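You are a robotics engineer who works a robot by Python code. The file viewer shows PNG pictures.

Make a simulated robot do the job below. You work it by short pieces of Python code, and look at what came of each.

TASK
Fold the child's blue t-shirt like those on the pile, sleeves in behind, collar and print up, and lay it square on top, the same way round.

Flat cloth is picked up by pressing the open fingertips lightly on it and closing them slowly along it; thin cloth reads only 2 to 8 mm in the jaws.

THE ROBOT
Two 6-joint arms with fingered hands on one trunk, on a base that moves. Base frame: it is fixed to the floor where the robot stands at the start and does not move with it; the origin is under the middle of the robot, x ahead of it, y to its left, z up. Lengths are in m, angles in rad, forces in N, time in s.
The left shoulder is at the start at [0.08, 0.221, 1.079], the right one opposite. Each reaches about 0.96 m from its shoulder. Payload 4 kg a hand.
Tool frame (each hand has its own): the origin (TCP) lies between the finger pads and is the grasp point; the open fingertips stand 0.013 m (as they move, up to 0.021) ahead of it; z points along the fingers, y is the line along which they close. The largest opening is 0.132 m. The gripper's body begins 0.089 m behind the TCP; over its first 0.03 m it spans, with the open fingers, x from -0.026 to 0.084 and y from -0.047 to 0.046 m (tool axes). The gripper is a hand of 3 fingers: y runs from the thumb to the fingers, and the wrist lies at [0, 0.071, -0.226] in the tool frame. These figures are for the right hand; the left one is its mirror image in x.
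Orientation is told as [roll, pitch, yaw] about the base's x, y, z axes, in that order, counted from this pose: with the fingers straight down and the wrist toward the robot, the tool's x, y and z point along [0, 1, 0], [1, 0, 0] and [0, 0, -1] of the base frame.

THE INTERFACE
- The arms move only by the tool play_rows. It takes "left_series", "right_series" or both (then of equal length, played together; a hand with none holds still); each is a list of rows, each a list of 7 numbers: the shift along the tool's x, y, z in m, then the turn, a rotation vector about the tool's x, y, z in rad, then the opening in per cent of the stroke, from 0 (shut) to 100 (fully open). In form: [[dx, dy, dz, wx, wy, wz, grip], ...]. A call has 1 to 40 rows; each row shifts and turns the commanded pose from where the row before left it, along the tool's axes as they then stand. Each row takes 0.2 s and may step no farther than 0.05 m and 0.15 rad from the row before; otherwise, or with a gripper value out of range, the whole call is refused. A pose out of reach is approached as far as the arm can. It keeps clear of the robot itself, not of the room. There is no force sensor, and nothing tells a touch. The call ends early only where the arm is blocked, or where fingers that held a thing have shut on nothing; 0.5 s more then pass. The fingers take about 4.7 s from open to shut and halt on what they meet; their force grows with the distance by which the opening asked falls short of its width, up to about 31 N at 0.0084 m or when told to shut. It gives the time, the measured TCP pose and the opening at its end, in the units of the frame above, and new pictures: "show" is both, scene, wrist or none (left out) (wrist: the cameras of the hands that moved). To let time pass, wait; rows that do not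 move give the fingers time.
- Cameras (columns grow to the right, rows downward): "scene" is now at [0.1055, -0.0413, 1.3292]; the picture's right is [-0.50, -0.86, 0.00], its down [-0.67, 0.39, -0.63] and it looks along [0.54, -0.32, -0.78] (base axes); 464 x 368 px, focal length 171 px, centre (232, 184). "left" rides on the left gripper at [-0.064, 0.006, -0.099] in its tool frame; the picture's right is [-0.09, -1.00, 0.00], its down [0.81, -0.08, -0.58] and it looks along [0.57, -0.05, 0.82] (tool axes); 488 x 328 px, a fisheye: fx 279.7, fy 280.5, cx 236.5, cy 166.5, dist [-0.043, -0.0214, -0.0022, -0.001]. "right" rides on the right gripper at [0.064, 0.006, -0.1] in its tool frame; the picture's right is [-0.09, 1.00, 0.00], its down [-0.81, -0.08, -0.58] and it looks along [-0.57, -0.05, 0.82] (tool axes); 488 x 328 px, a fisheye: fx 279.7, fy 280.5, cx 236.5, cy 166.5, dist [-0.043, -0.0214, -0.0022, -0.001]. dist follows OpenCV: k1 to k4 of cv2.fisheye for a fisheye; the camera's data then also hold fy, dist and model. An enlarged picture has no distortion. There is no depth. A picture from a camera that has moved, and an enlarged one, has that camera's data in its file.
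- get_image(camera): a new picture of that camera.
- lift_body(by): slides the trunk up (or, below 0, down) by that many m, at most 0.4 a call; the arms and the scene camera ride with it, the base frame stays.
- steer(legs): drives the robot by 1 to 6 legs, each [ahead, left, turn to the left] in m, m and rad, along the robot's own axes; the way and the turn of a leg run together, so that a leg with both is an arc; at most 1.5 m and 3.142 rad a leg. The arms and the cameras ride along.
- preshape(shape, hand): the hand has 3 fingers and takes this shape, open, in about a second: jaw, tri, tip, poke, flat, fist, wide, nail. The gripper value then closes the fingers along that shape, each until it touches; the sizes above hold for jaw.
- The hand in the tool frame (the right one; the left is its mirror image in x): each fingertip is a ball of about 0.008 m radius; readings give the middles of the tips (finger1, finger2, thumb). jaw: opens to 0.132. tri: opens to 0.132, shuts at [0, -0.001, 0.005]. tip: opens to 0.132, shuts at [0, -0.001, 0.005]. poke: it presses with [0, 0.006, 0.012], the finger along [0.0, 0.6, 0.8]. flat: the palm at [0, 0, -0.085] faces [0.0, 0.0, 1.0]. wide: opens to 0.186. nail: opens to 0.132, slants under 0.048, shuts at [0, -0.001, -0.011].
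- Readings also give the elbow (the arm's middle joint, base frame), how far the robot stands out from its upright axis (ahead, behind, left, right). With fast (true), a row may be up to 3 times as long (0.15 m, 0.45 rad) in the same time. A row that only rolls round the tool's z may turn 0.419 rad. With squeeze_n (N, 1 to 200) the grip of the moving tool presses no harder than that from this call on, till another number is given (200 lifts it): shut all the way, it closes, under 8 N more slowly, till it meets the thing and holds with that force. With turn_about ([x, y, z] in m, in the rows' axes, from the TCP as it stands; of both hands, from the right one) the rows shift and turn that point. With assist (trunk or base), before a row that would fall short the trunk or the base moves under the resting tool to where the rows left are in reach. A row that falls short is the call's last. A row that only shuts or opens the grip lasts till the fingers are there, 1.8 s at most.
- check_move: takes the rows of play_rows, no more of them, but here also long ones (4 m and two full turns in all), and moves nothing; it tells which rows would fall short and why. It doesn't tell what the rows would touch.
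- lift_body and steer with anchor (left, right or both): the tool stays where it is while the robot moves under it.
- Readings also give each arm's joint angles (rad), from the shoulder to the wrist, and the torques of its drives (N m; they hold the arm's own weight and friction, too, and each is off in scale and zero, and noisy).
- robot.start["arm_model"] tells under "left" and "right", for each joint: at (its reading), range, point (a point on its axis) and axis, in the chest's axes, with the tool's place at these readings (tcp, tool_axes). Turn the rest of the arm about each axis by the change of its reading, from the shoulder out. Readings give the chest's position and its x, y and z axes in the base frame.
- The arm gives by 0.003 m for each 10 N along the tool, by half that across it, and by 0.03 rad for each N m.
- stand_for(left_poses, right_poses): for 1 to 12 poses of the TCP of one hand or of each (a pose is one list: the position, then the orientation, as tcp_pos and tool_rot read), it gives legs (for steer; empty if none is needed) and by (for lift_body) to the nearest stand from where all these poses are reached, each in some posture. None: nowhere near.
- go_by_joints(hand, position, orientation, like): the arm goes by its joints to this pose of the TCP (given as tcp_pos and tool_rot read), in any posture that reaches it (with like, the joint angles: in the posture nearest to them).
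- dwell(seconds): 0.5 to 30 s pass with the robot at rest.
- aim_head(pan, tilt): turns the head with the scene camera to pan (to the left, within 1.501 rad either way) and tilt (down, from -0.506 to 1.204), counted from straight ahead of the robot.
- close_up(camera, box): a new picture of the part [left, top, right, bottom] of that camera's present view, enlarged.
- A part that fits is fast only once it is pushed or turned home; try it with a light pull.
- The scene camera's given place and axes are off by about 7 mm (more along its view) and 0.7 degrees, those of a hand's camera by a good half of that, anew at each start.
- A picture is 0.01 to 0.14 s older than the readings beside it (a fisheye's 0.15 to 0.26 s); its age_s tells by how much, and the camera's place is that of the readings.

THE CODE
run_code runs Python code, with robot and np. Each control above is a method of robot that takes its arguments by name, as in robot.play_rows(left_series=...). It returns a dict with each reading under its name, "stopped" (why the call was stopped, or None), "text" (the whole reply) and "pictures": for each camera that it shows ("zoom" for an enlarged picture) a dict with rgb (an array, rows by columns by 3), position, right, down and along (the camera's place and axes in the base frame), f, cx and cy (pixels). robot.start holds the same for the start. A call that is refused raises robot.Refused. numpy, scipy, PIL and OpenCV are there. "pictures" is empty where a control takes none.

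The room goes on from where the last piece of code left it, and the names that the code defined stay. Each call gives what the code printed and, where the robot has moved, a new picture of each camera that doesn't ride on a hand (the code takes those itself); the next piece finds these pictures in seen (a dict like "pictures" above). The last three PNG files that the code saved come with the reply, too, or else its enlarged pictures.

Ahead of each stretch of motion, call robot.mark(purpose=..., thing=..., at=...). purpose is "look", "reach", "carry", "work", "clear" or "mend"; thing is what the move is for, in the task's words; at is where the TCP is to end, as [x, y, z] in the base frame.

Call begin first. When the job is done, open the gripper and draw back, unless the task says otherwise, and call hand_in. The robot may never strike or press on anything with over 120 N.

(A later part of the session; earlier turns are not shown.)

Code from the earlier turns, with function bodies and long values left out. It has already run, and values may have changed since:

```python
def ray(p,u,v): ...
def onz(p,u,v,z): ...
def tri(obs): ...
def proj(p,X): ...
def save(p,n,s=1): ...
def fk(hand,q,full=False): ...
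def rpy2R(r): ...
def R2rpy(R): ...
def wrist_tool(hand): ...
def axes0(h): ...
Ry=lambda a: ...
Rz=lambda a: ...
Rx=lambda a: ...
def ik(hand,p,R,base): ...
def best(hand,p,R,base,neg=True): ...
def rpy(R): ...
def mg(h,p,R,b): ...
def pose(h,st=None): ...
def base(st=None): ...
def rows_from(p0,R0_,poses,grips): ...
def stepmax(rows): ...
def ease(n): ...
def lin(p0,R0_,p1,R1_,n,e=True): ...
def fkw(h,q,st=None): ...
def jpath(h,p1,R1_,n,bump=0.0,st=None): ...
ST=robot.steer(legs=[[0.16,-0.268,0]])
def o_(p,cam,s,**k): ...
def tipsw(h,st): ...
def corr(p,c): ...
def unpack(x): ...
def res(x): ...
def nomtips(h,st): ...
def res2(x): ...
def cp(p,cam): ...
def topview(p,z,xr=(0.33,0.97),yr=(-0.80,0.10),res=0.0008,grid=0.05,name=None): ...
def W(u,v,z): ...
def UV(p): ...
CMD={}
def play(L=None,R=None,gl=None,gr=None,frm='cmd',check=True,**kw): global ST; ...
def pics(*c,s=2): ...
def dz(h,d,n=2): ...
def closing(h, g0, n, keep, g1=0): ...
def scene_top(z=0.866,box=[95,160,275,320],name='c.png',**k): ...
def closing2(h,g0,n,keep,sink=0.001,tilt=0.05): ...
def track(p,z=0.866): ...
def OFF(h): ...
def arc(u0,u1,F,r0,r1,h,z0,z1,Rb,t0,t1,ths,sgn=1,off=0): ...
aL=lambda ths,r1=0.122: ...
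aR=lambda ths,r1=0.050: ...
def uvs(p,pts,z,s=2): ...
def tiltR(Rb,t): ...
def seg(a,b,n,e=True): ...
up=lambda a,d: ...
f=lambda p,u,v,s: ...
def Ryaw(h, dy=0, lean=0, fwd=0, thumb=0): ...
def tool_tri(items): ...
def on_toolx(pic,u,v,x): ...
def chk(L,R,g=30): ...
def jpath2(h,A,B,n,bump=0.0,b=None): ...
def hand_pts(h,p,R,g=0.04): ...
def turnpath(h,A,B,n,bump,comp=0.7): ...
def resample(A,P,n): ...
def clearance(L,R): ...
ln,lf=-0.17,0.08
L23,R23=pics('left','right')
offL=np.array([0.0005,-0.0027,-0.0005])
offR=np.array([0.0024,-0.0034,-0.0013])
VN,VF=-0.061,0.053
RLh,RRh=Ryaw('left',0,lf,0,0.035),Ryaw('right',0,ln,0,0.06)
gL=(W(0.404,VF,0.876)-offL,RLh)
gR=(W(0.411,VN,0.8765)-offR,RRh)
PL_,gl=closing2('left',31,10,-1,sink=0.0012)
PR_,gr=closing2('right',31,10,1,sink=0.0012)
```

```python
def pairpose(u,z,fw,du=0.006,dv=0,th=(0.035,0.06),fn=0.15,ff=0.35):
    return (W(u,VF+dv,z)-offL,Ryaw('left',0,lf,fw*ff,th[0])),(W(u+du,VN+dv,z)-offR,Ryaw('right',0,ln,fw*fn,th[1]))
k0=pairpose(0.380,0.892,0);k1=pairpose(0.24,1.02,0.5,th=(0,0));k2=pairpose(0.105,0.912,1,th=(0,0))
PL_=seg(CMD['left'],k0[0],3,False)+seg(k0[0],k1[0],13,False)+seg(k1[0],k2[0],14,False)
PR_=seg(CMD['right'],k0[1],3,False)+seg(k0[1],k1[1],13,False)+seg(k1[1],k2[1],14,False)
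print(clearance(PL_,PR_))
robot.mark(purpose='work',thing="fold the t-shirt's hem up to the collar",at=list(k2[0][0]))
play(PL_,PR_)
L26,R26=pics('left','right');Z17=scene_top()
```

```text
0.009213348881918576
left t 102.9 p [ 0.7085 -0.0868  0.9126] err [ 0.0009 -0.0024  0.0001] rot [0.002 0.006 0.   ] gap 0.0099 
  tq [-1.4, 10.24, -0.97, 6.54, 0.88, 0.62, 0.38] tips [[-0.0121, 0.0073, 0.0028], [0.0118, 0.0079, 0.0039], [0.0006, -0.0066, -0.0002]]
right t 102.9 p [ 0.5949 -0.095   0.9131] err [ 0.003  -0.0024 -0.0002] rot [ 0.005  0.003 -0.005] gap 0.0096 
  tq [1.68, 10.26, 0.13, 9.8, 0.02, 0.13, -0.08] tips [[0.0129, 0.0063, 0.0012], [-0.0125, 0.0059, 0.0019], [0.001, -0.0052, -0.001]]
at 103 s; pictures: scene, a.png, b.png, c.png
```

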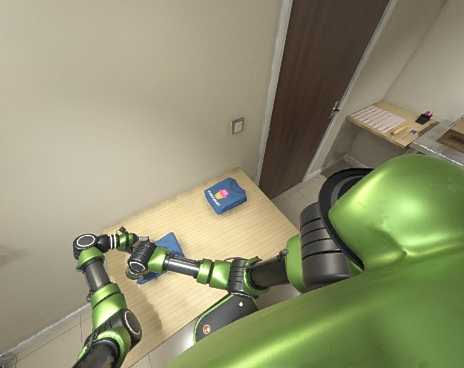

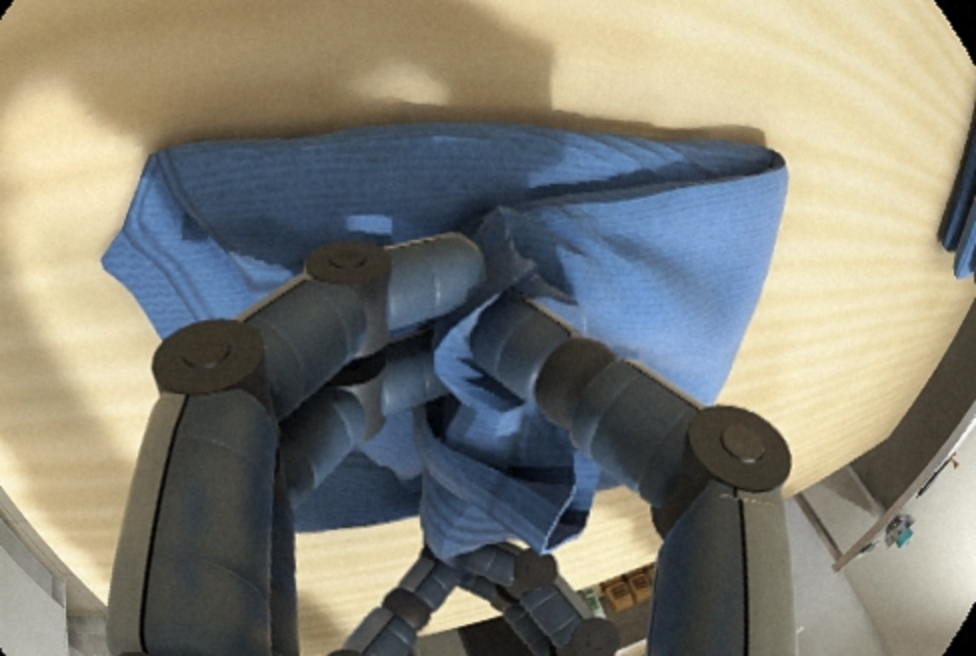

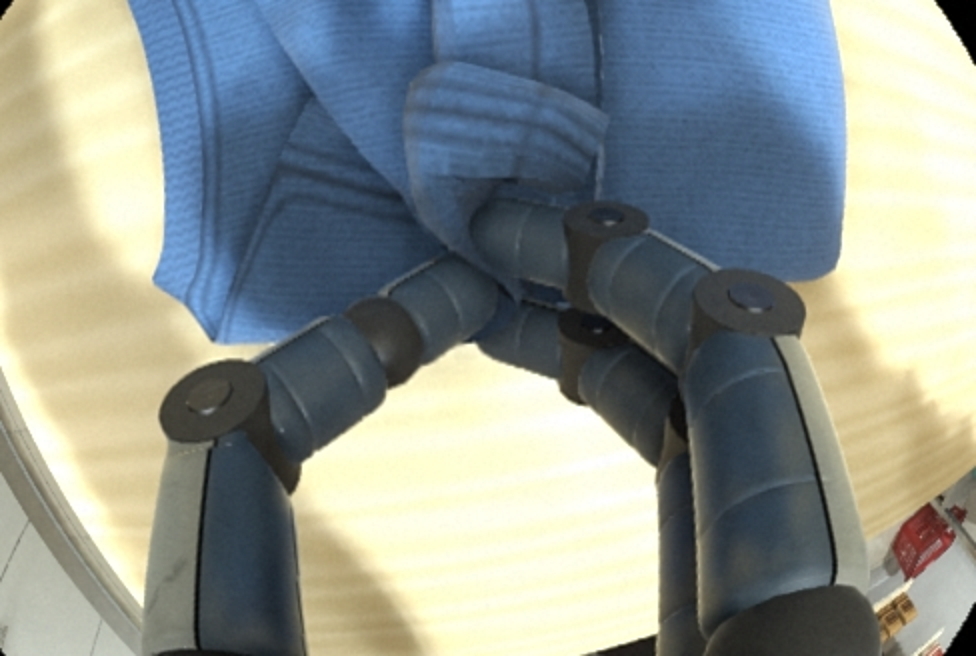

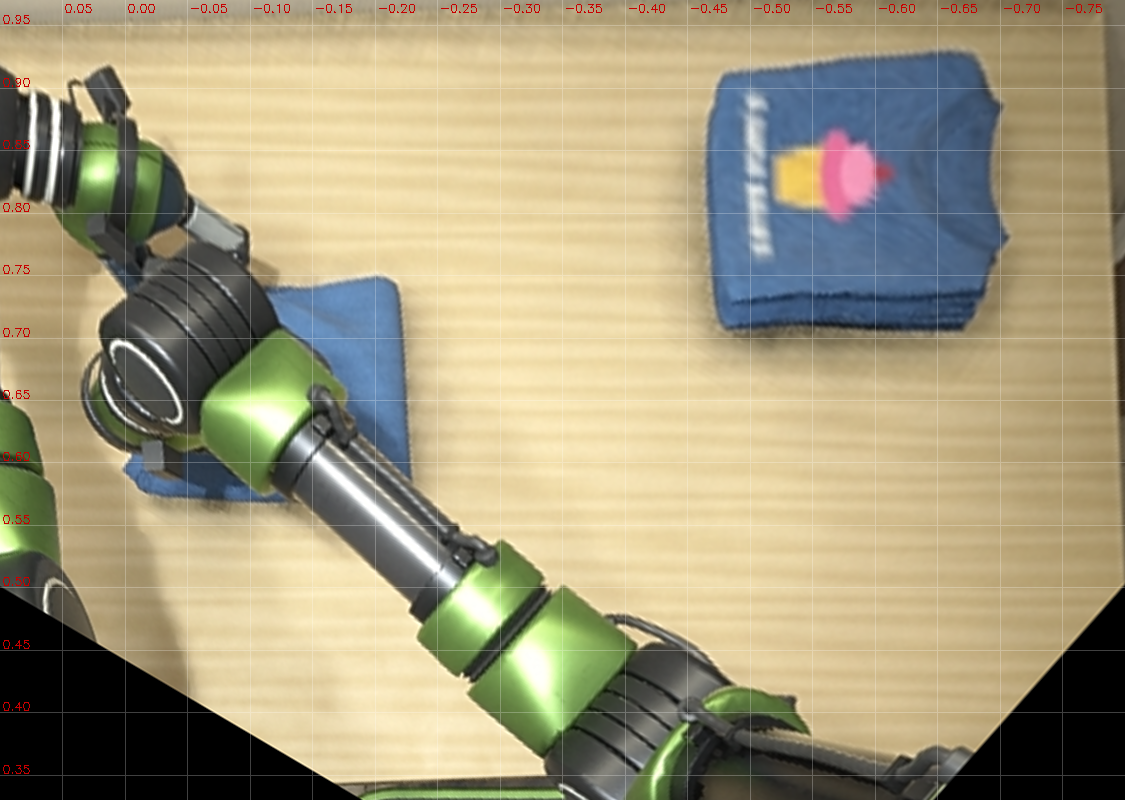

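```python
for z in(0.872,0.878): print(z,'L',uvs(L26,[(788,168),(760,290),(718,405)],z),'R',uvs(R26,[(832,5),(846,150),(838,268)],z))
print('col',uvs(L26,[(101,261),(150,154)],0.866),uvs(R26,[(153,281),(215,343),(160,130)],0.866))
print('sides',uvs(L26,[(200,142),(450,122),(700,142)],0.874),uvs(R26,[(300,338),(800,282)],0.874))
print('scene',[UV(onz(Z17,*proj(Z17,[x,y,0.866])[0],0.876)) for x,y in((0.74,-0.219),(0.67,-0.225),(0.59,-0.229))])
save(robot.close_up(camera='left',box=[300,40,420,160])['pictures']['zoom'],'a.png',2)
```

```text
0.872 L [array([0.2432, 0.0752]), array([0.2584, 0.0157]), array([ 0.2732, -0.0618])] R [array([0.2558, 0.015 ]), array([ 0.2572, -0.042 ]), array([ 0.256 , -0.0891])]
0.878 L [array([0.2347, 0.0777]), array([0.2491, 0.0211]), array([ 0.2632, -0.0527])] R [array([0.2497, 0.0137]), array([ 0.2511, -0.0411]), array([ 0.25  , -0.0863])]
col [array([0.015 , 0.0513]), array([0.035 , 0.0791])] [array([ 0.0111, -0.0568]), array([ 0.027, -0.082]), array([ 0.0264, -0.0106])]
sides [array([0.0495, 0.0829]), array([0.1087, 0.0833]), array([0.1897, 0.0814])] [array([ 0.0586, -0.0821]), array([ 0.2329, -0.0913])]
scene [array([0.2385, 0.076 ]), array([0.2427, 0.0066]), array([ 0.2446, -0.0725])]
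at 103 s; pictures: a.png
```

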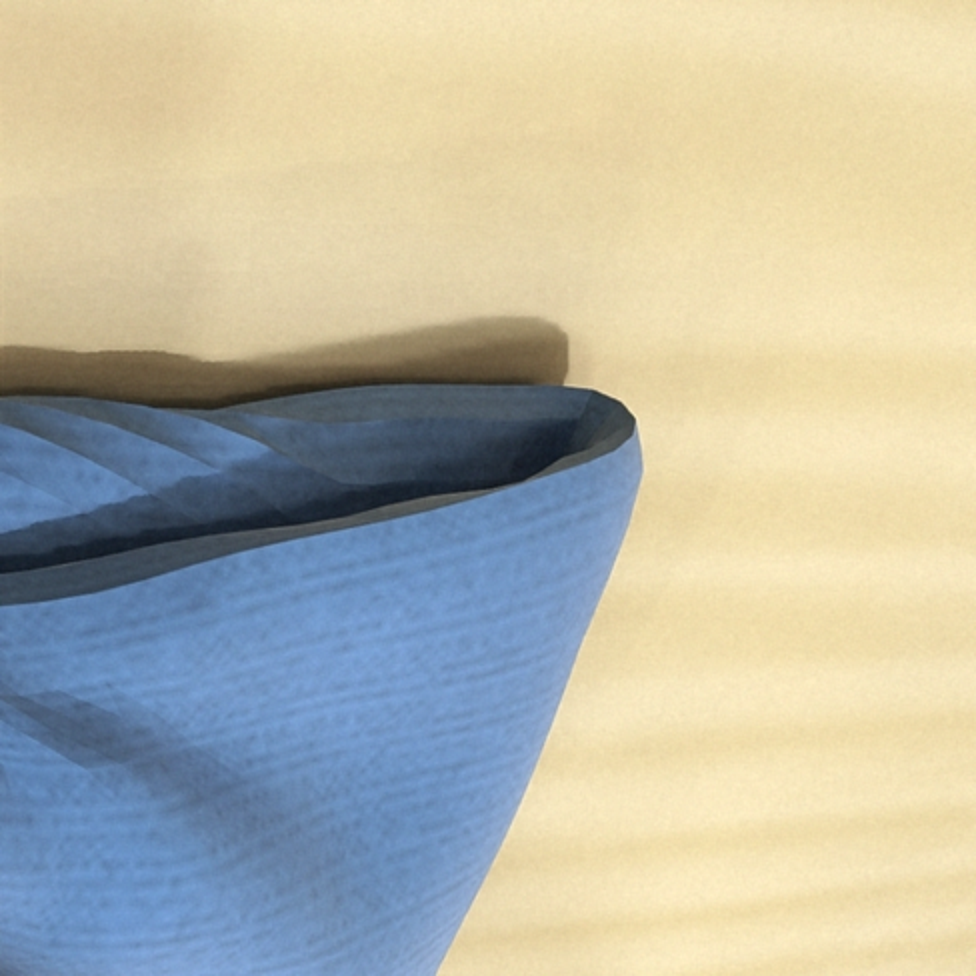

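```python
k3=pairpose(0.097,0.910,1,du=-0.008,dv=0.003,th=(0,0))
k4=pairpose(0.097-0.021,0.912,0.15,du=-0.008,dv=0.003,th=(0,0))
PL_=seg(CMD['left'],k3[0],4)+seg(k3[0],k4[0],7,False);PR_=seg(CMD['right'],k3[1],4)+seg(k3[1],k4[1],7,False)
print(clearance(PL_,PR_))
g=[0]*4+list(np.linspace(8,33,7))
robot.mark(purpose='clear',thing="let go of the t-shirt's hem",at=list(k4[0][0]))
play(PL_,PR_,g,g)
L27,R27=pics('left','right')
```

```text
0.00924958422720562
left t 105.7 p [ 0.7109 -0.0575  0.9133] err [ 0.001  -0.0021  0.0008] rot [ 0.001 -0.     0.   ] gap 0.0429 
  tq [-1.03, 9.47, -1.47, 5.96, 0.59, 0.63, 0.37] tips [[-0.0115, 0.0302, 0.0055], [0.0121, 0.0305, 0.0047], [0.0002, -0.0314, 0.0042]]
right t 105.7 p [ 0.5971 -0.0521  0.9134] err [ 0.0033 -0.0026  0.0001] rot [ 0.001  0.002 -0.002] gap 0.0429 
  tq [1.83, 10.46, -0.31, 10.21, 0.21, 0.39, -0.19] tips [[0.0117, 0.0301, 0.0047], [-0.0116, 0.0289, 0.0045], [0.0001, -0.0309, 0.0042]]
at 106 s; pictures: scene, a.png, b.png
```

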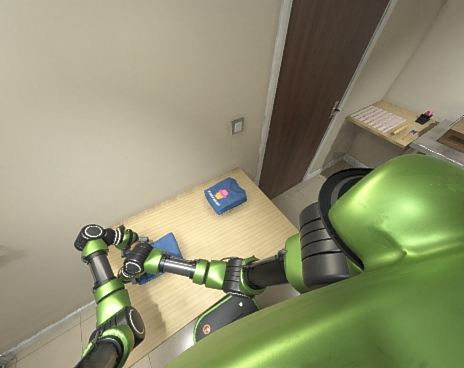

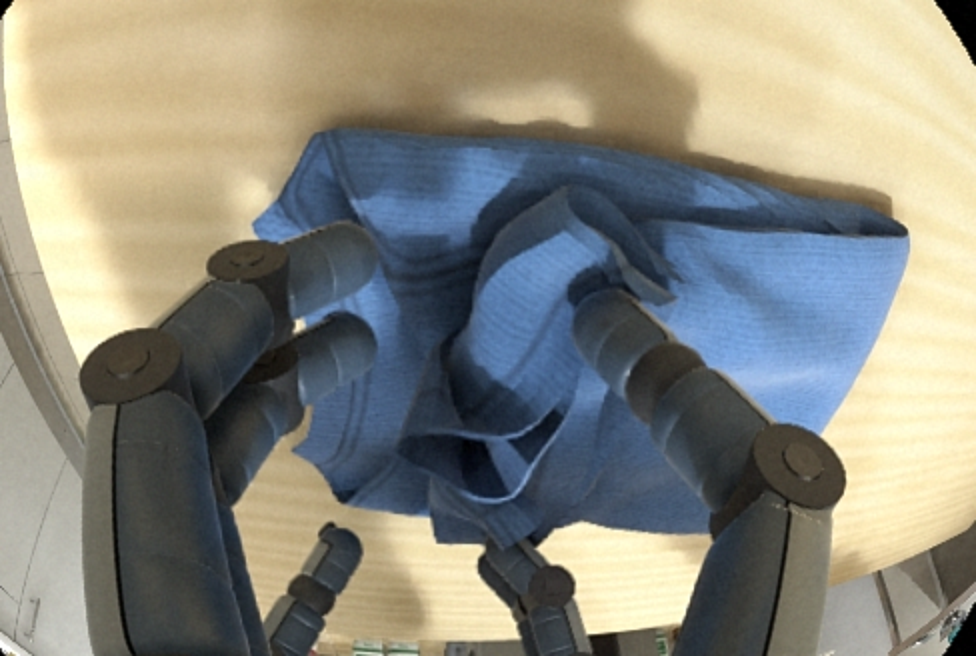

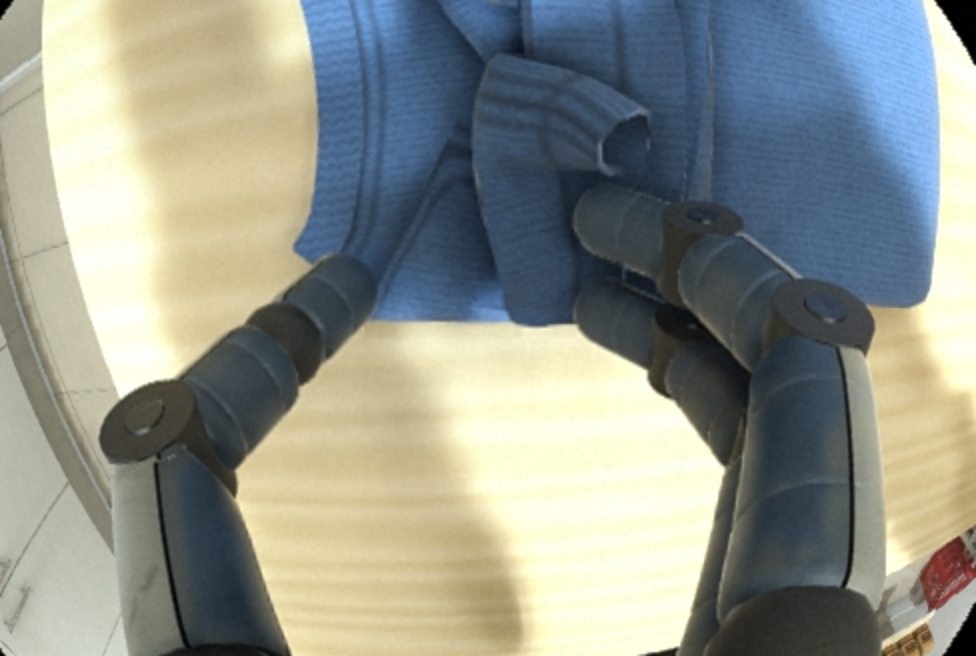

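```python
print('fold',uvs(L27,[(908,232)],0.882),uvs(R27,[(938,150),(928,298)],0.882),'bend',uvs(L27,[(478,280)],0.895),uvs(R27,[(472,140),(505,310)],0.895))
k5=pairpose(0.076-0.035,0.912,0.0,du=-0.004,dv=0.003,th=(0,0))
robot.mark(purpose='work',thing="smooth the t-shirt's hem",at=list(k5[0][0]))
play(seg(CMD['left'],k5[0],6,False),seg(CMD['right'],k5[1],6,False))
L28,R28=pics('left','right')
print('fold',uvs(L28,[(908,232)],0.882))
```

```text
fold [array([0.2235, 0.0813])] [array([ 0.2384, -0.0268]), array([ 0.2413, -0.0855])] bend [array([0.0775, 0.0541])] [array([ 0.069 , -0.0272]), array([ 0.0732, -0.0712])]
left t 107.5 p [ 0.7099 -0.0238  0.9122] err [ 0.0009 -0.0034 -0.0003] rot [-0.     0.004 -0.001] gap 0.0429 
  tq [-0.38, 10.31, -1.24, 5.95, 0.52, 0.47, 0.29] tips [[-0.0115, 0.0302, 0.0055], [0.0121, 0.0305, 0.0047], [0.0002, -0.0314, 0.0042]]
right t 107.5 p [ 0.5962 -0.0245  0.9132] err [ 0.0032 -0.006  -0.0001] rot [-0.005  0.003 -0.007] gap 0.0429 
  tq [1.19, 11.65, -0.25, 9.54, 0.07, 0.37, -0.16] tips [[0.0117, 0.0301, 0.0047], [-0.0116, 0.0289, 0.0045], [0.0001, -0.0309, 0.0042]]
fold [array([0.1784, 0.0835])]
at 108 s; pictures: scene, a.png, b.png
```

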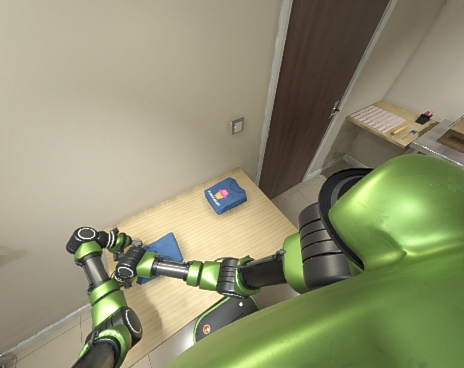

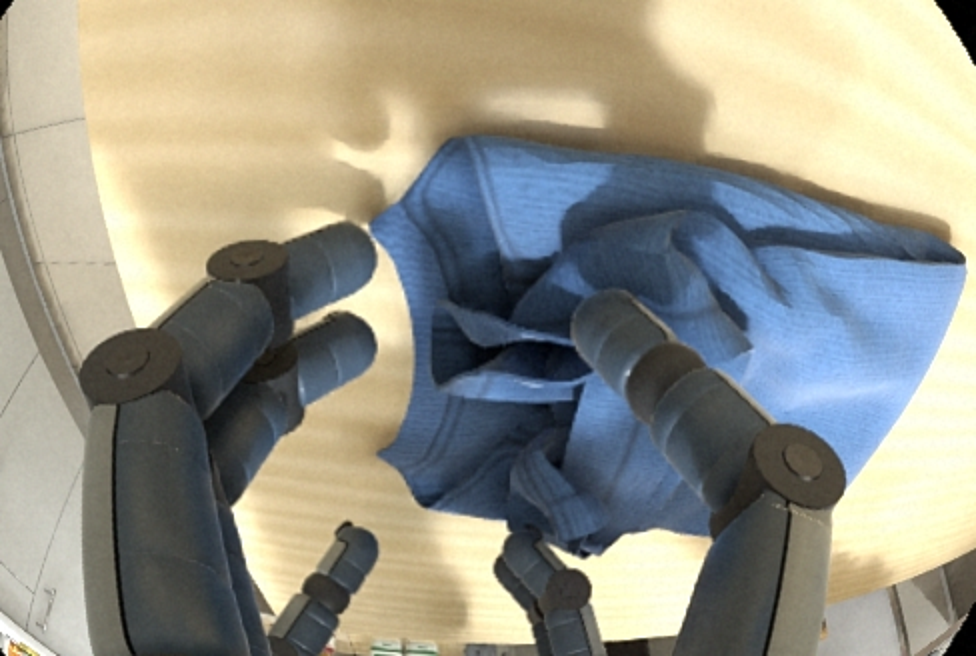

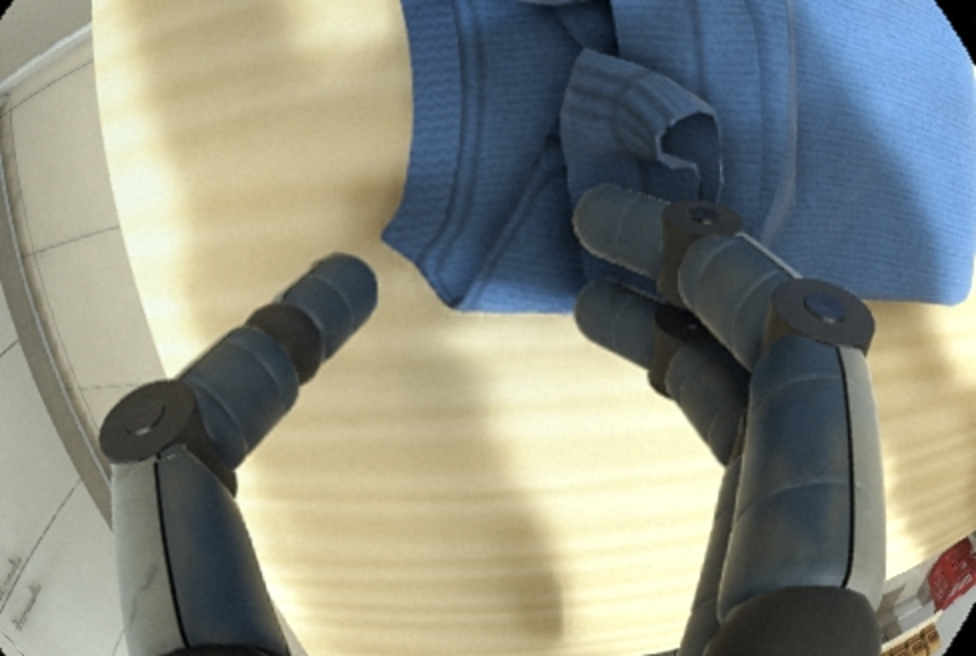

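```python
m0=pairpose(0.05,0.945,0.0,du=0.01,dv=0.003,th=(0,0));m1=pairpose(0.17,0.985,0.0,du=0.01,dv=0.0,th=(0,0))
robot.mark(purpose='reach',thing="folded t-shirt's fold edge",at=list(m1[0][0]))
play(seg(CMD['left'],m0[0],3,False)+seg(m0[0],m1[0],7),seg(CMD['right'],m0[1],3,False)+seg(m0[1],m1[1],7),40,40)
L29,R29=pics('left','right')
topview(L29,0.878,xr=(0.53,0.79),yr=(-0.27,0.05),res=0.0003,grid=0.02,name='c.png');
```

```text
right hand would fall short: row 1 (row 1: the arm would meet the other arm; short by 0.009 m and 0.0 rad; another posture of the arm reaches the last pose; with assist the robot looks for a place from which the rows are in reach)
left fingertips at the last pose, as now bent (base frame): [[0.721, -0.122, 0.98], [0.697, -0.123, 0.982], [0.71, -0.184, 0.982]]
right fingertips at the last pose, as now bent (base frame): [[0.61, -0.197, 0.984], [0.586, -0.197, 0.98], [0.596, -0.137, 0.982]]
Traceback (most recent call last):
  File "code61", line 3, in <module>
    play(seg(CMD['left'],m0[0],3,False)+seg(m0[0],m1[0],7),seg(CMD['right'],m0[1],3,False)+seg(m0[1],m1[1],7),40,40)
    ~~~~^^^^^^^^^^^^^^^^^^^^^^^^^^^^^^^^^^^^^^^^^^^^^^^^^^^^^^^^^^^^^^^^^^^^^^^^^^^^^^^^^^^^^^^^^^^^^^^^^^^^^^^^^^^^
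  File "code20", line 19, in play
    if 'every row is in reach' not in c: print(c);raise RuntimeError('reach')
                                                  ^^^^^^^^^^^^^^^^^^^^^^^^^^^
RuntimeError: reach
at 108 s; pictures: scene
```

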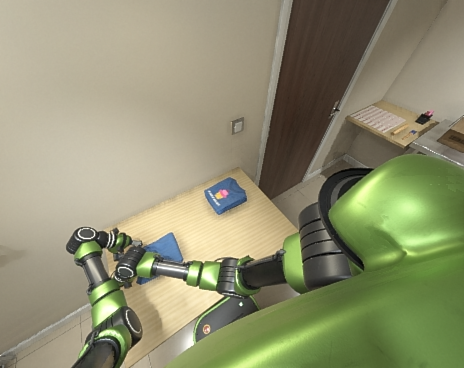

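```python
m0=((W(0.045,VF+0.003,0.945)-offL,Ryaw('left',0,lf,0.08)),(W(0.058,VN,0.945)-offR,Ryaw('right',0,ln,-0.15)))
m1=((W(0.17,VF,0.985)-offL,Ryaw('left',0,lf,0.0)),(W(0.18,VN,0.985)-offR,Ryaw('right',0,ln,0.0)))
robot.mark(purpose='reach',thing="folded t-shirt's fold edge",at=list(m1[0][0]))
play(seg(CMD['left'],m0[0],3,False)+seg(m0[0],m1[0],7),seg(CMD['right'],m0[1],3,False)+seg(m0[1],m1[1],7),40,40)
L29,R29=pics('left','right')
topview(L29,0.878,xr=(0.53,0.79),yr=(-0.27,0.05),res=0.0003,grid=0.02,name='c.png');
```

```text
left t 110.2 p [ 0.71   -0.1534  0.9856] err [ 0.0008 -0.004   0.0001] rot [-0.     0.004  0.003] gap 0.0525 
  tq [-0.56, 10.47, -1.09, 5.96, 0.7, 0.68, 0.3] tips [[-0.0131, 0.0341, 0.0044], [0.0116, 0.0344, 0.0055], [-0.0001, -0.0355, 0.0047]]
right t 110.2 p [ 0.5965 -0.1683  0.9867] err [ 0.0029 -0.0067  0.0004] rot [-0.003  0.003 -0.006] gap 0.0522 
  tq [0.68, 8.58, -0.27, 9.01, 0.1, 0.23, -0.11] tips [[0.0123, 0.0346, 0.0045], [-0.0121, 0.0338, 0.0045], [0.0002, -0.0348, 0.004]]
at 110 s; pictures: scene, a.png, b.png, c.png
```

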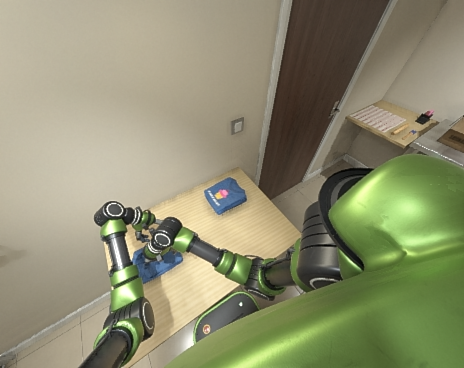

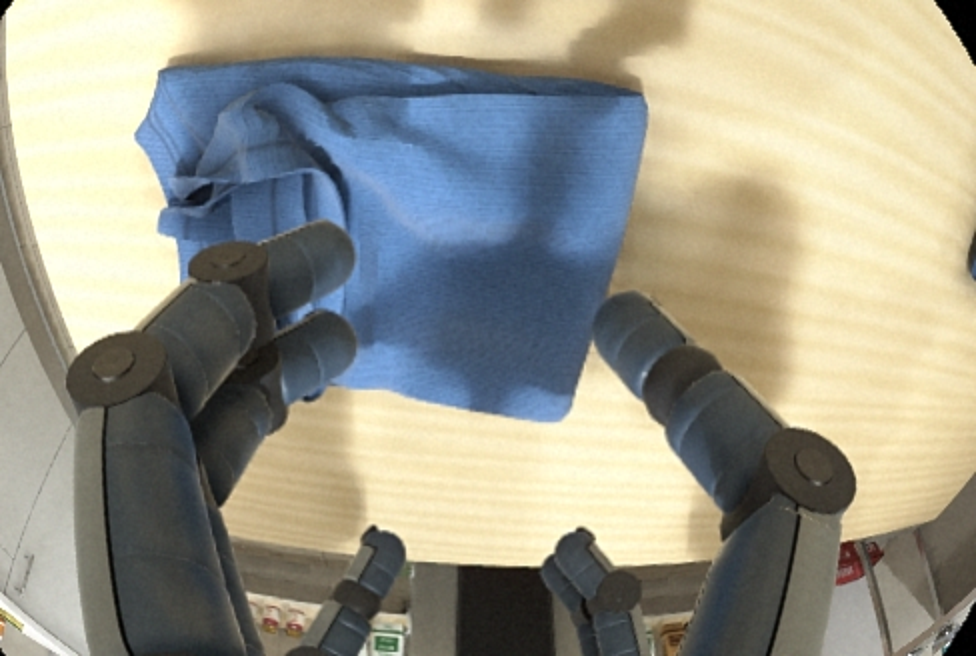

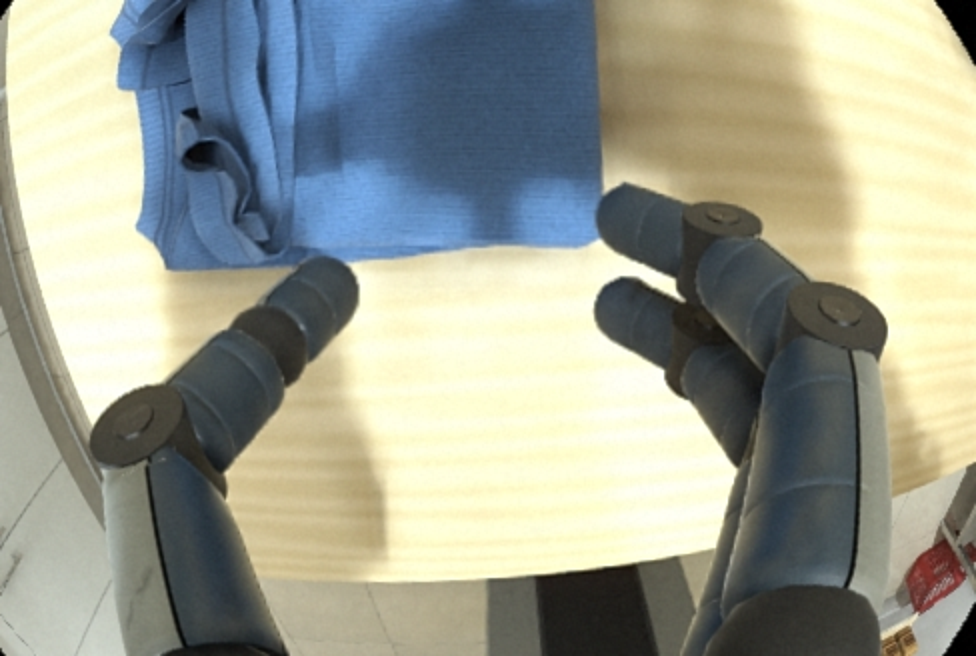

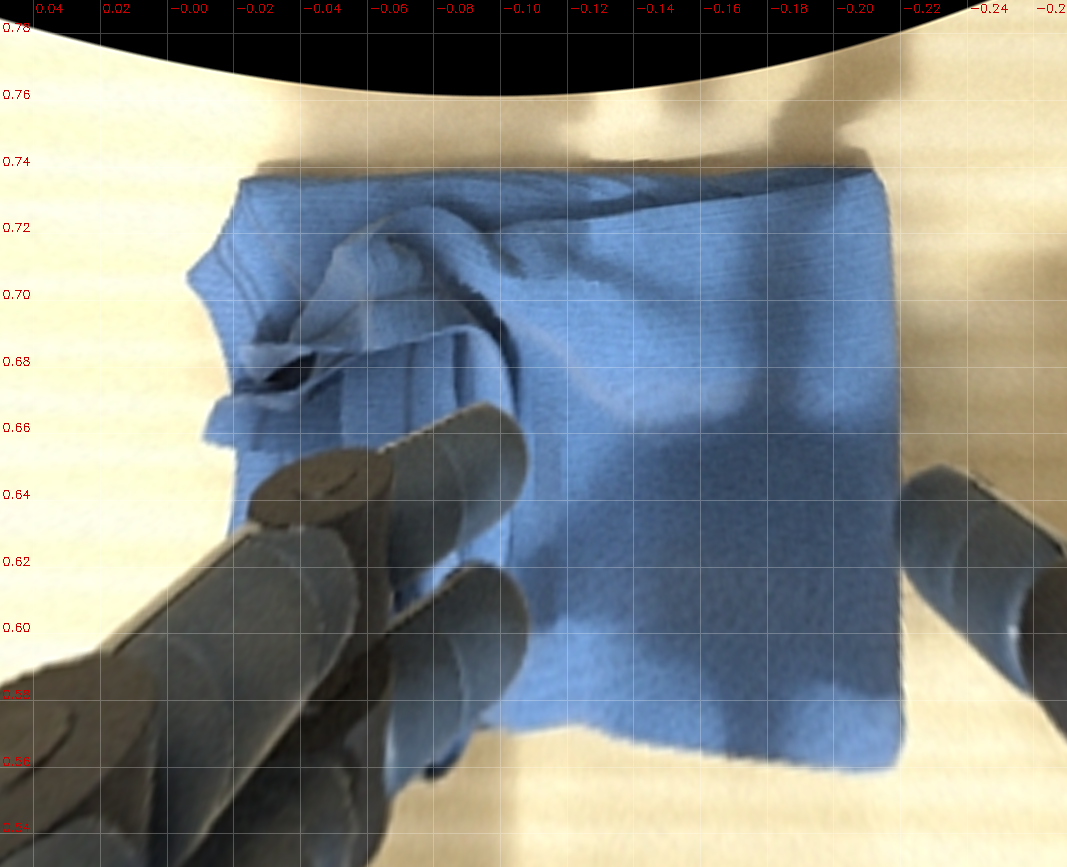

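```python
Lz=cp(robot.close_up(camera='left',box=[55,15,215,175])['pictures']['zoom'],'left');save(Lz,'a.png',2)
Rz_=cp(robot.close_up(camera='right',box=[45,0,190,145])['pictures']['zoom'],'right');save(Rz_,'b.png',2)
Zs=cp(robot.close_up(camera='scene',box=[125,235,195,290])['pictures']['zoom'],'scene');save(Zs,'c.png',2.5)
```

```text
at 110 s; pictures: a.png, b.png, c.png
```

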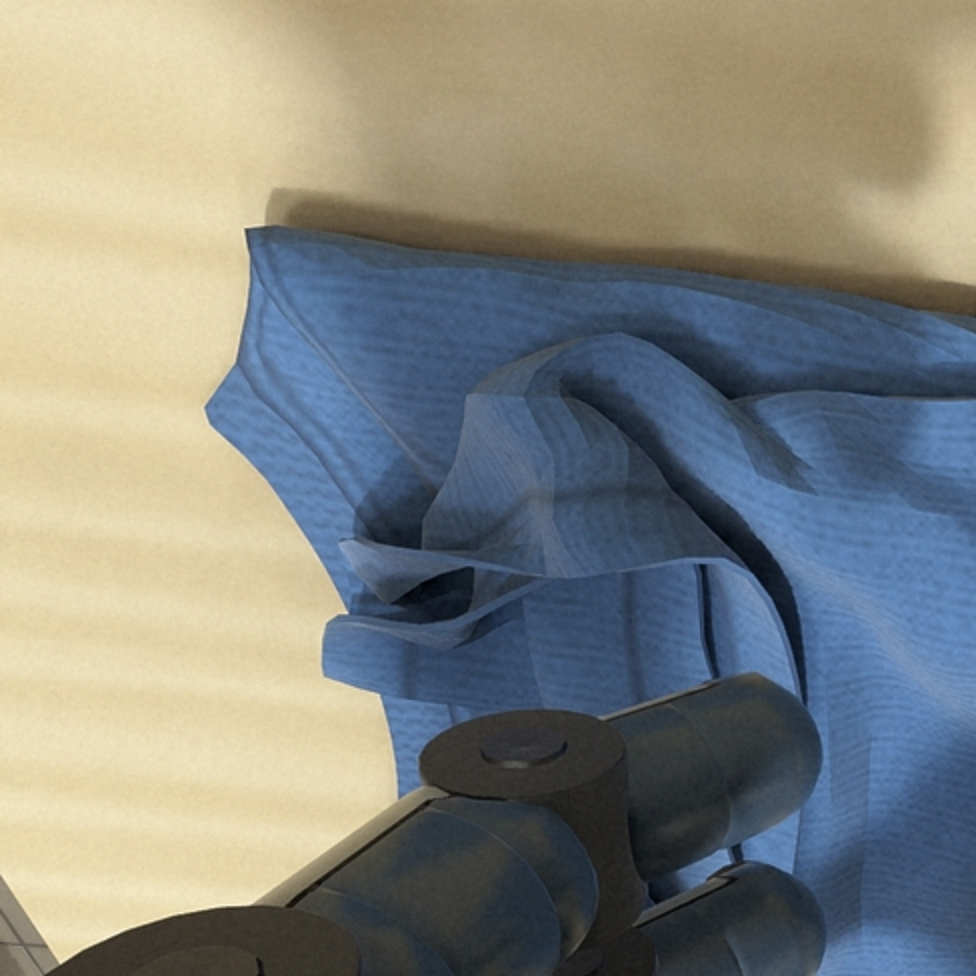

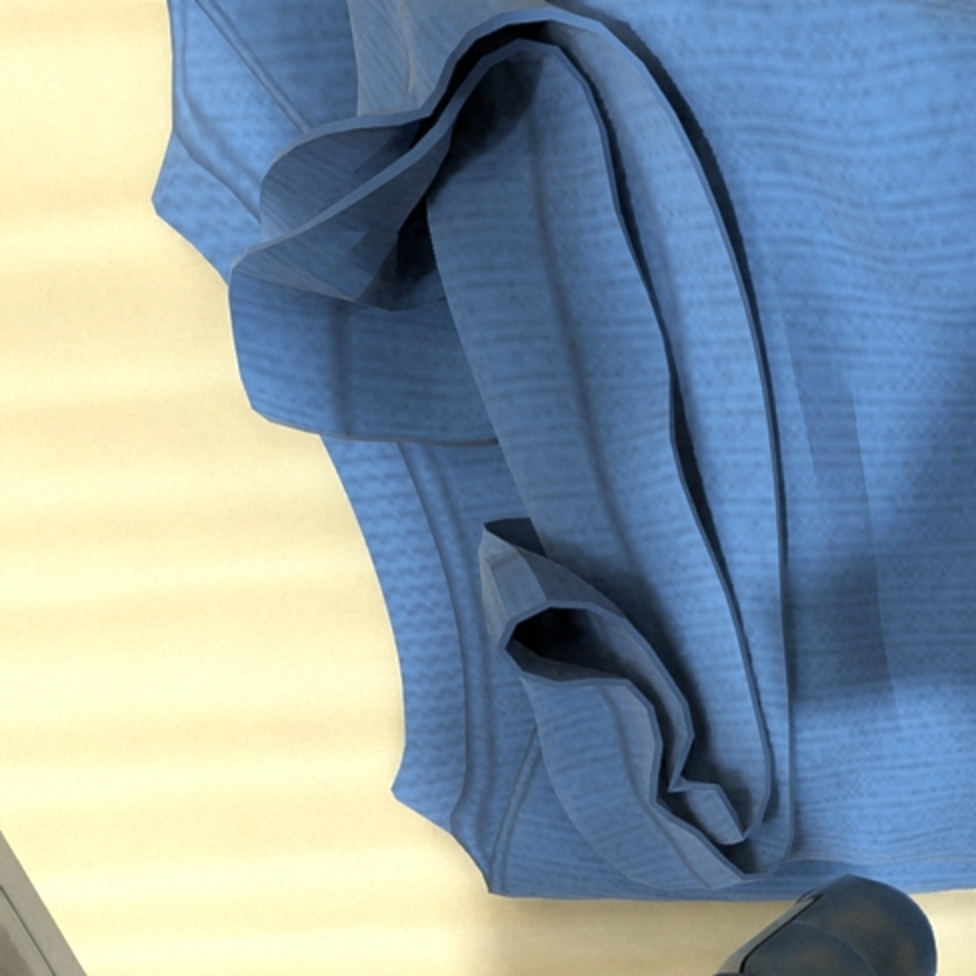

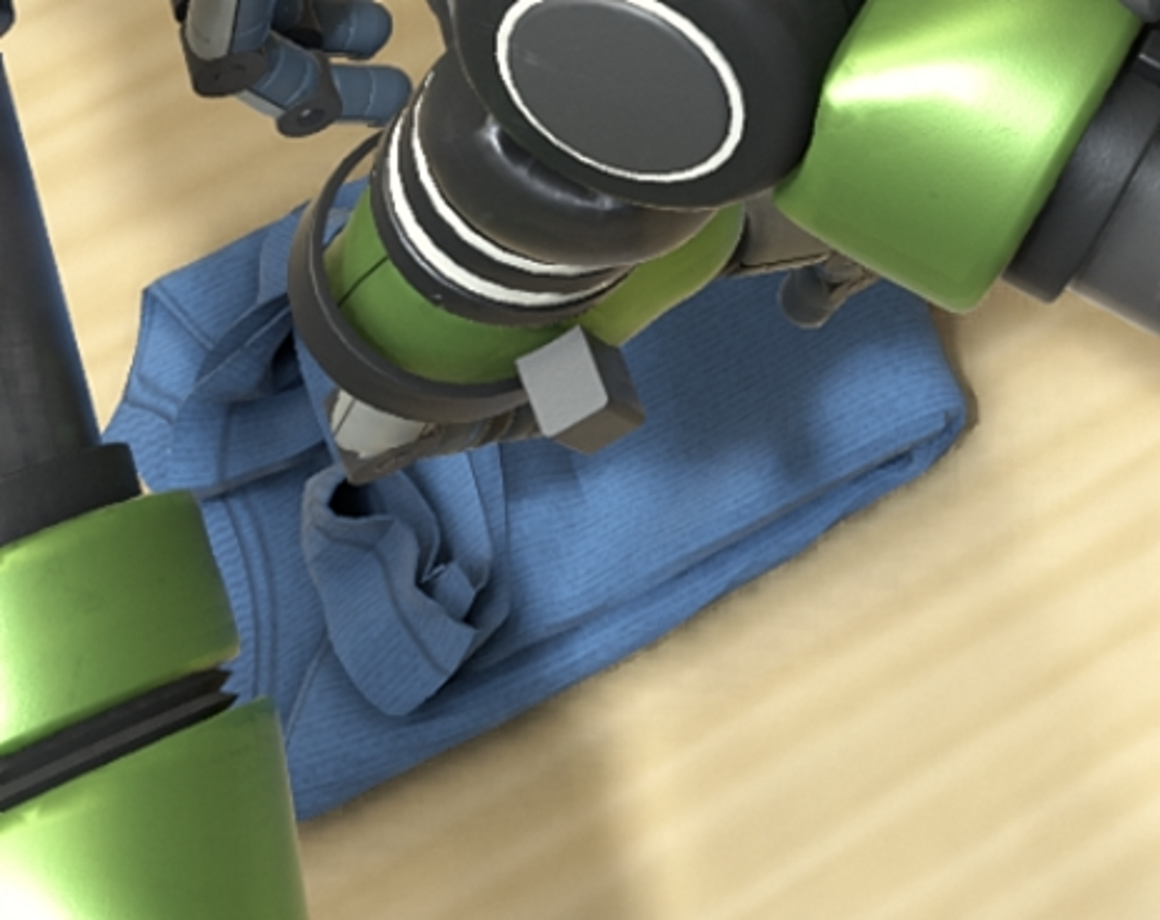

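```python
f=lambda p,u,v,s:(p,(u+.5)/s-.5,(v+.5)/s-.5)
print('near corner',tri([f(L29,565,418,2),f(R29,592,244,2),f(Zs,958,412,2.5)]))
print('strand near corner',tri([f(Rz_,745,873,2),f(Zs,478,630,2.5)]))
print('near flap tip',tri([f(Rz_,505,650,2),f(Zs,328,505,2.5)]))
print('far flap tip',tri([f(Rz_,232,270,2),f(Lz,326,620,2)]))
for z in(0.888,0.897):
    print(z,[UV(onz(Rz_,u/2,v/2,z)) for u,v in((620,50),(720,200),(775,420),(785,700),(435,250),(520,500))],[UV(onz(Lz,u/2,v/2,z)) for u,v in((735,565),(790,660),(797,850))])
for z in(0.872,0.877):print(z,'fold',uvs(L29,[(646,105),(625,230),(570,405)],z),uvs(R29,[(595,5),(600,120),(603,185)],z))
print('sides',uvs(L29,[(630,91),(400,63),(540,421)],0.876),uvs(R29,[(560,248),(400,255)],0.876))
```

```text
near corner (array([ 0.5738, -0.2154,  0.887 ]), [0.0014288370872376694, 0.0029423398980627244, 0.0016421051808461638])
strand near corner (array([ 0.5826, -0.0858,  0.8995]), [0.0013521820291174022, 0.001352182029117325])
near flap tip (array([ 0.6275, -0.0635,  0.918 ]), [0.0015105868934748164, 0.001510586893475003])
far flap tip (array([ 0.6845, -0.0312,  0.9042]), [0.0008533535105788564, 0.000853353510578854])
0.888 [array([0.1095, 0.0558]), array([0.1199, 0.036 ]), array([0.121 , 0.0047]), array([ 0.1111, -0.0419]), array([0.0709, 0.0341]), array([ 0.0718, -0.0032])] [array([0.114 , 0.0401]), array([0.1225, 0.0225]), array([ 0.1213, -0.022 ])]
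0.897 [array([0.1129, 0.0527]), array([0.1228, 0.0337]), array([0.1238, 0.0037]), array([ 0.1143, -0.0409]), array([0.0759, 0.0319]), array([ 0.0767, -0.0038])] [array([0.1164, 0.0442]), array([0.1245, 0.0275]), array([ 0.1234, -0.015 ])]
0.872 fold [array([0.2348, 0.0754]), array([0.2388, 0.0185]), array([ 0.2371, -0.0913])] [array([0.2374, 0.0143]), array([ 0.2355, -0.0354]), array([ 0.2353, -0.0632])]
0.877 fold [array([0.2331, 0.0766]), array([0.237 , 0.0212]), array([ 0.2353, -0.0859])] [array([0.2364, 0.0136]), array([ 0.2344, -0.035 ]), array([ 0.2343, -0.0622])]
sides [array([0.2261, 0.0807]), array([0.141 , 0.0811]), array([ 0.2218, -0.1013])] [array([ 0.2151, -0.0885]), array([ 0.1475, -0.0854])]
at 110 s; pictures: none, as the robot has not moved
```

```python
offL=np.zeros(3);offR=np.zeros(3)
RRf=Ryaw('right',0,ln,0,-0.09)
gRf=(W(0.2215,-0.060,0.8805),RRf)
RLs=Ryaw('left',0,0.03,-0.25,0)
thumb=np.array([0,-0.0445,0.004])
def by_thumb(u,v,z,R): return (W(u,v,z)-R@thumb,R)
s1=by_thumb(0.143,0.012,0.897,RLs);s0=up(s1,0.04)
L0_,R0_=pose('left'),pose('right')
PL_=seg(L0_,s0,7)+seg(s0,s1,5);PR_=seg(R0_,up(gRf,0.035),7)+seg(up(gRf,0.035),gRf,5)
print(clearance(PL_,PR_),[(UV(t),t[2]) for t in hand_pts('right',*gRf,0.033)[0][:3]],[(UV(t),t[2]) for t in hand_pts('left',*s1,0.07)[0][:3]])
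robot.mark(purpose='mend',thing="unroll the t-shirt's hem",at=list(s1[0]))
play(PL_,PR_,53,25,frm='meas')
L30,R30=pics('left','right')
```

```text
0.008403065377469099 [(array([ 0.2455, -0.047 ]), np.float64(0.8754519272181546)), (array([ 0.2455, -0.0706]), np.float64(0.8713915508405466)), (array([ 0.1957, -0.0597]), np.float64(0.8788324813196438))] [(array([0.058 , 0.0006]), np.float64(0.9180295751930774)), (array([0.058 , 0.0246]), np.float64(0.9173096831882175)), (array([0.1425, 0.012 ]), np.float64(0.8971236463179113))]
left t 113.8 p [ 0.6684 -0.0836  0.912 ] err [0.0009 0.0004 0.0001] rot [-0.002  0.    -0.008] gap 0.0699 
  tq [-0.71, 7.43, -1.21, 6.07, 0.39, 0.6, 0.35] tips [[-0.0123, 0.0437, 0.0054], [0.0119, 0.0433, 0.0047], [0.0004, -0.0443, 0.0036]]
right t 113.8 p [ 0.5986 -0.2058  0.8802] err [ 0.0005  0.0006 -0.0003] rot [ 0.002  0.002 -0.   ] gap 0.0339 
  tq [1.03, 6.49, -0.08, 8.78, 0.16, 0.19, 0.0] tips [[0.0115, 0.0245, 0.0043], [-0.0119, 0.025, 0.006], [0.0002, -0.0248, 0.0036]]
at 114 s; pictures: scene, a.png, b.png
```

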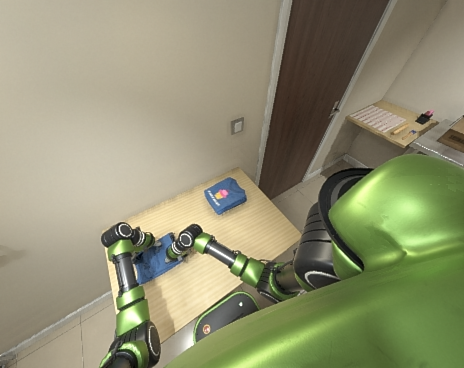

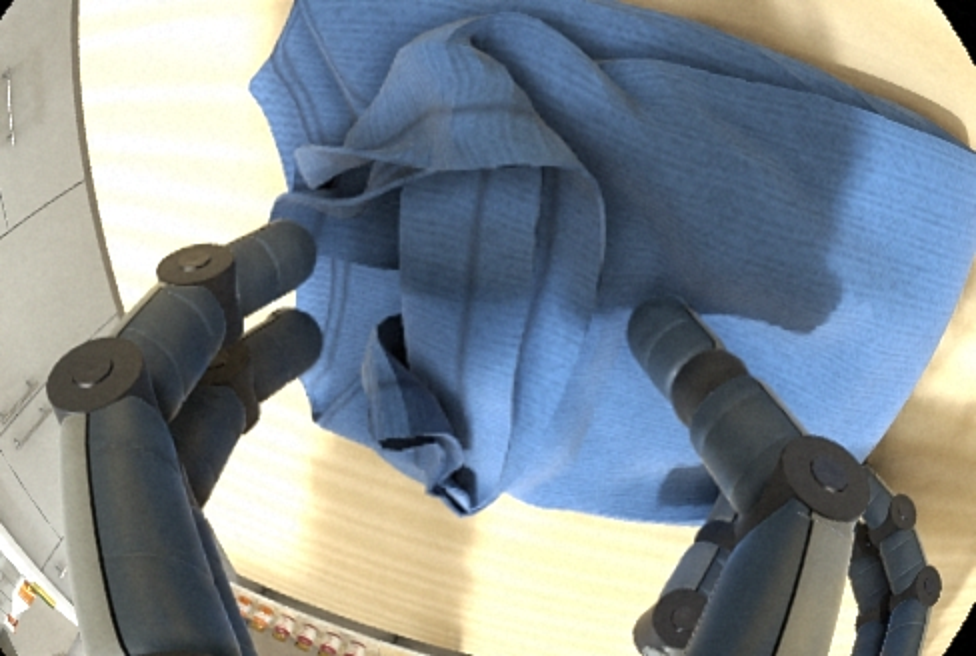

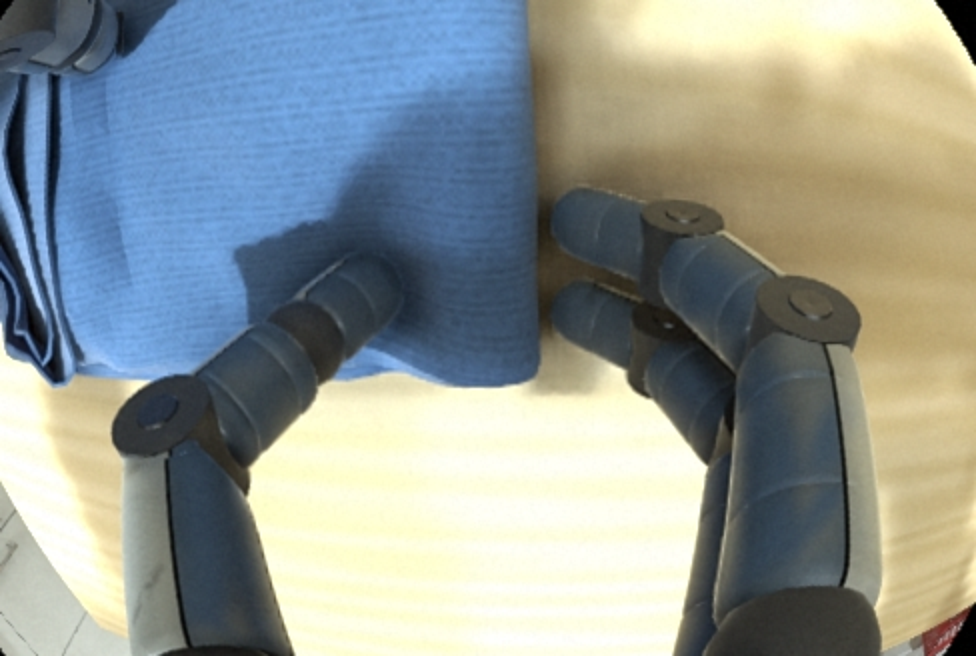

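```python
s2=by_thumb(0.130,0.012,0.8935,RLs);s3=by_thumb(0.07,0.012,0.894,RLs)
robot.mark(purpose='mend',thing="unroll the t-shirt's hem",at=list(s3[0]))
play(seg(CMD['left'],s2,2,False)+seg(s2,s3,8,False))
L31,R31=pics('left','right')
```

```text
left t 117.0 p [ 0.6671 -0.0109  0.9091] err [0.0015 0.0002 0.0002] rot [-0.004 -0.    -0.008] gap 0.0705 
  tq [-0.35, 8.18, -1.03, 6.2, 0.07, 0.66, 0.34] tips [[-0.0123, 0.0437, 0.0054], [0.0119, 0.0433, 0.0047], [-0.0006, -0.0448, 0.0039]]
at 117 s; pictures: scene, a.png, b.png
```

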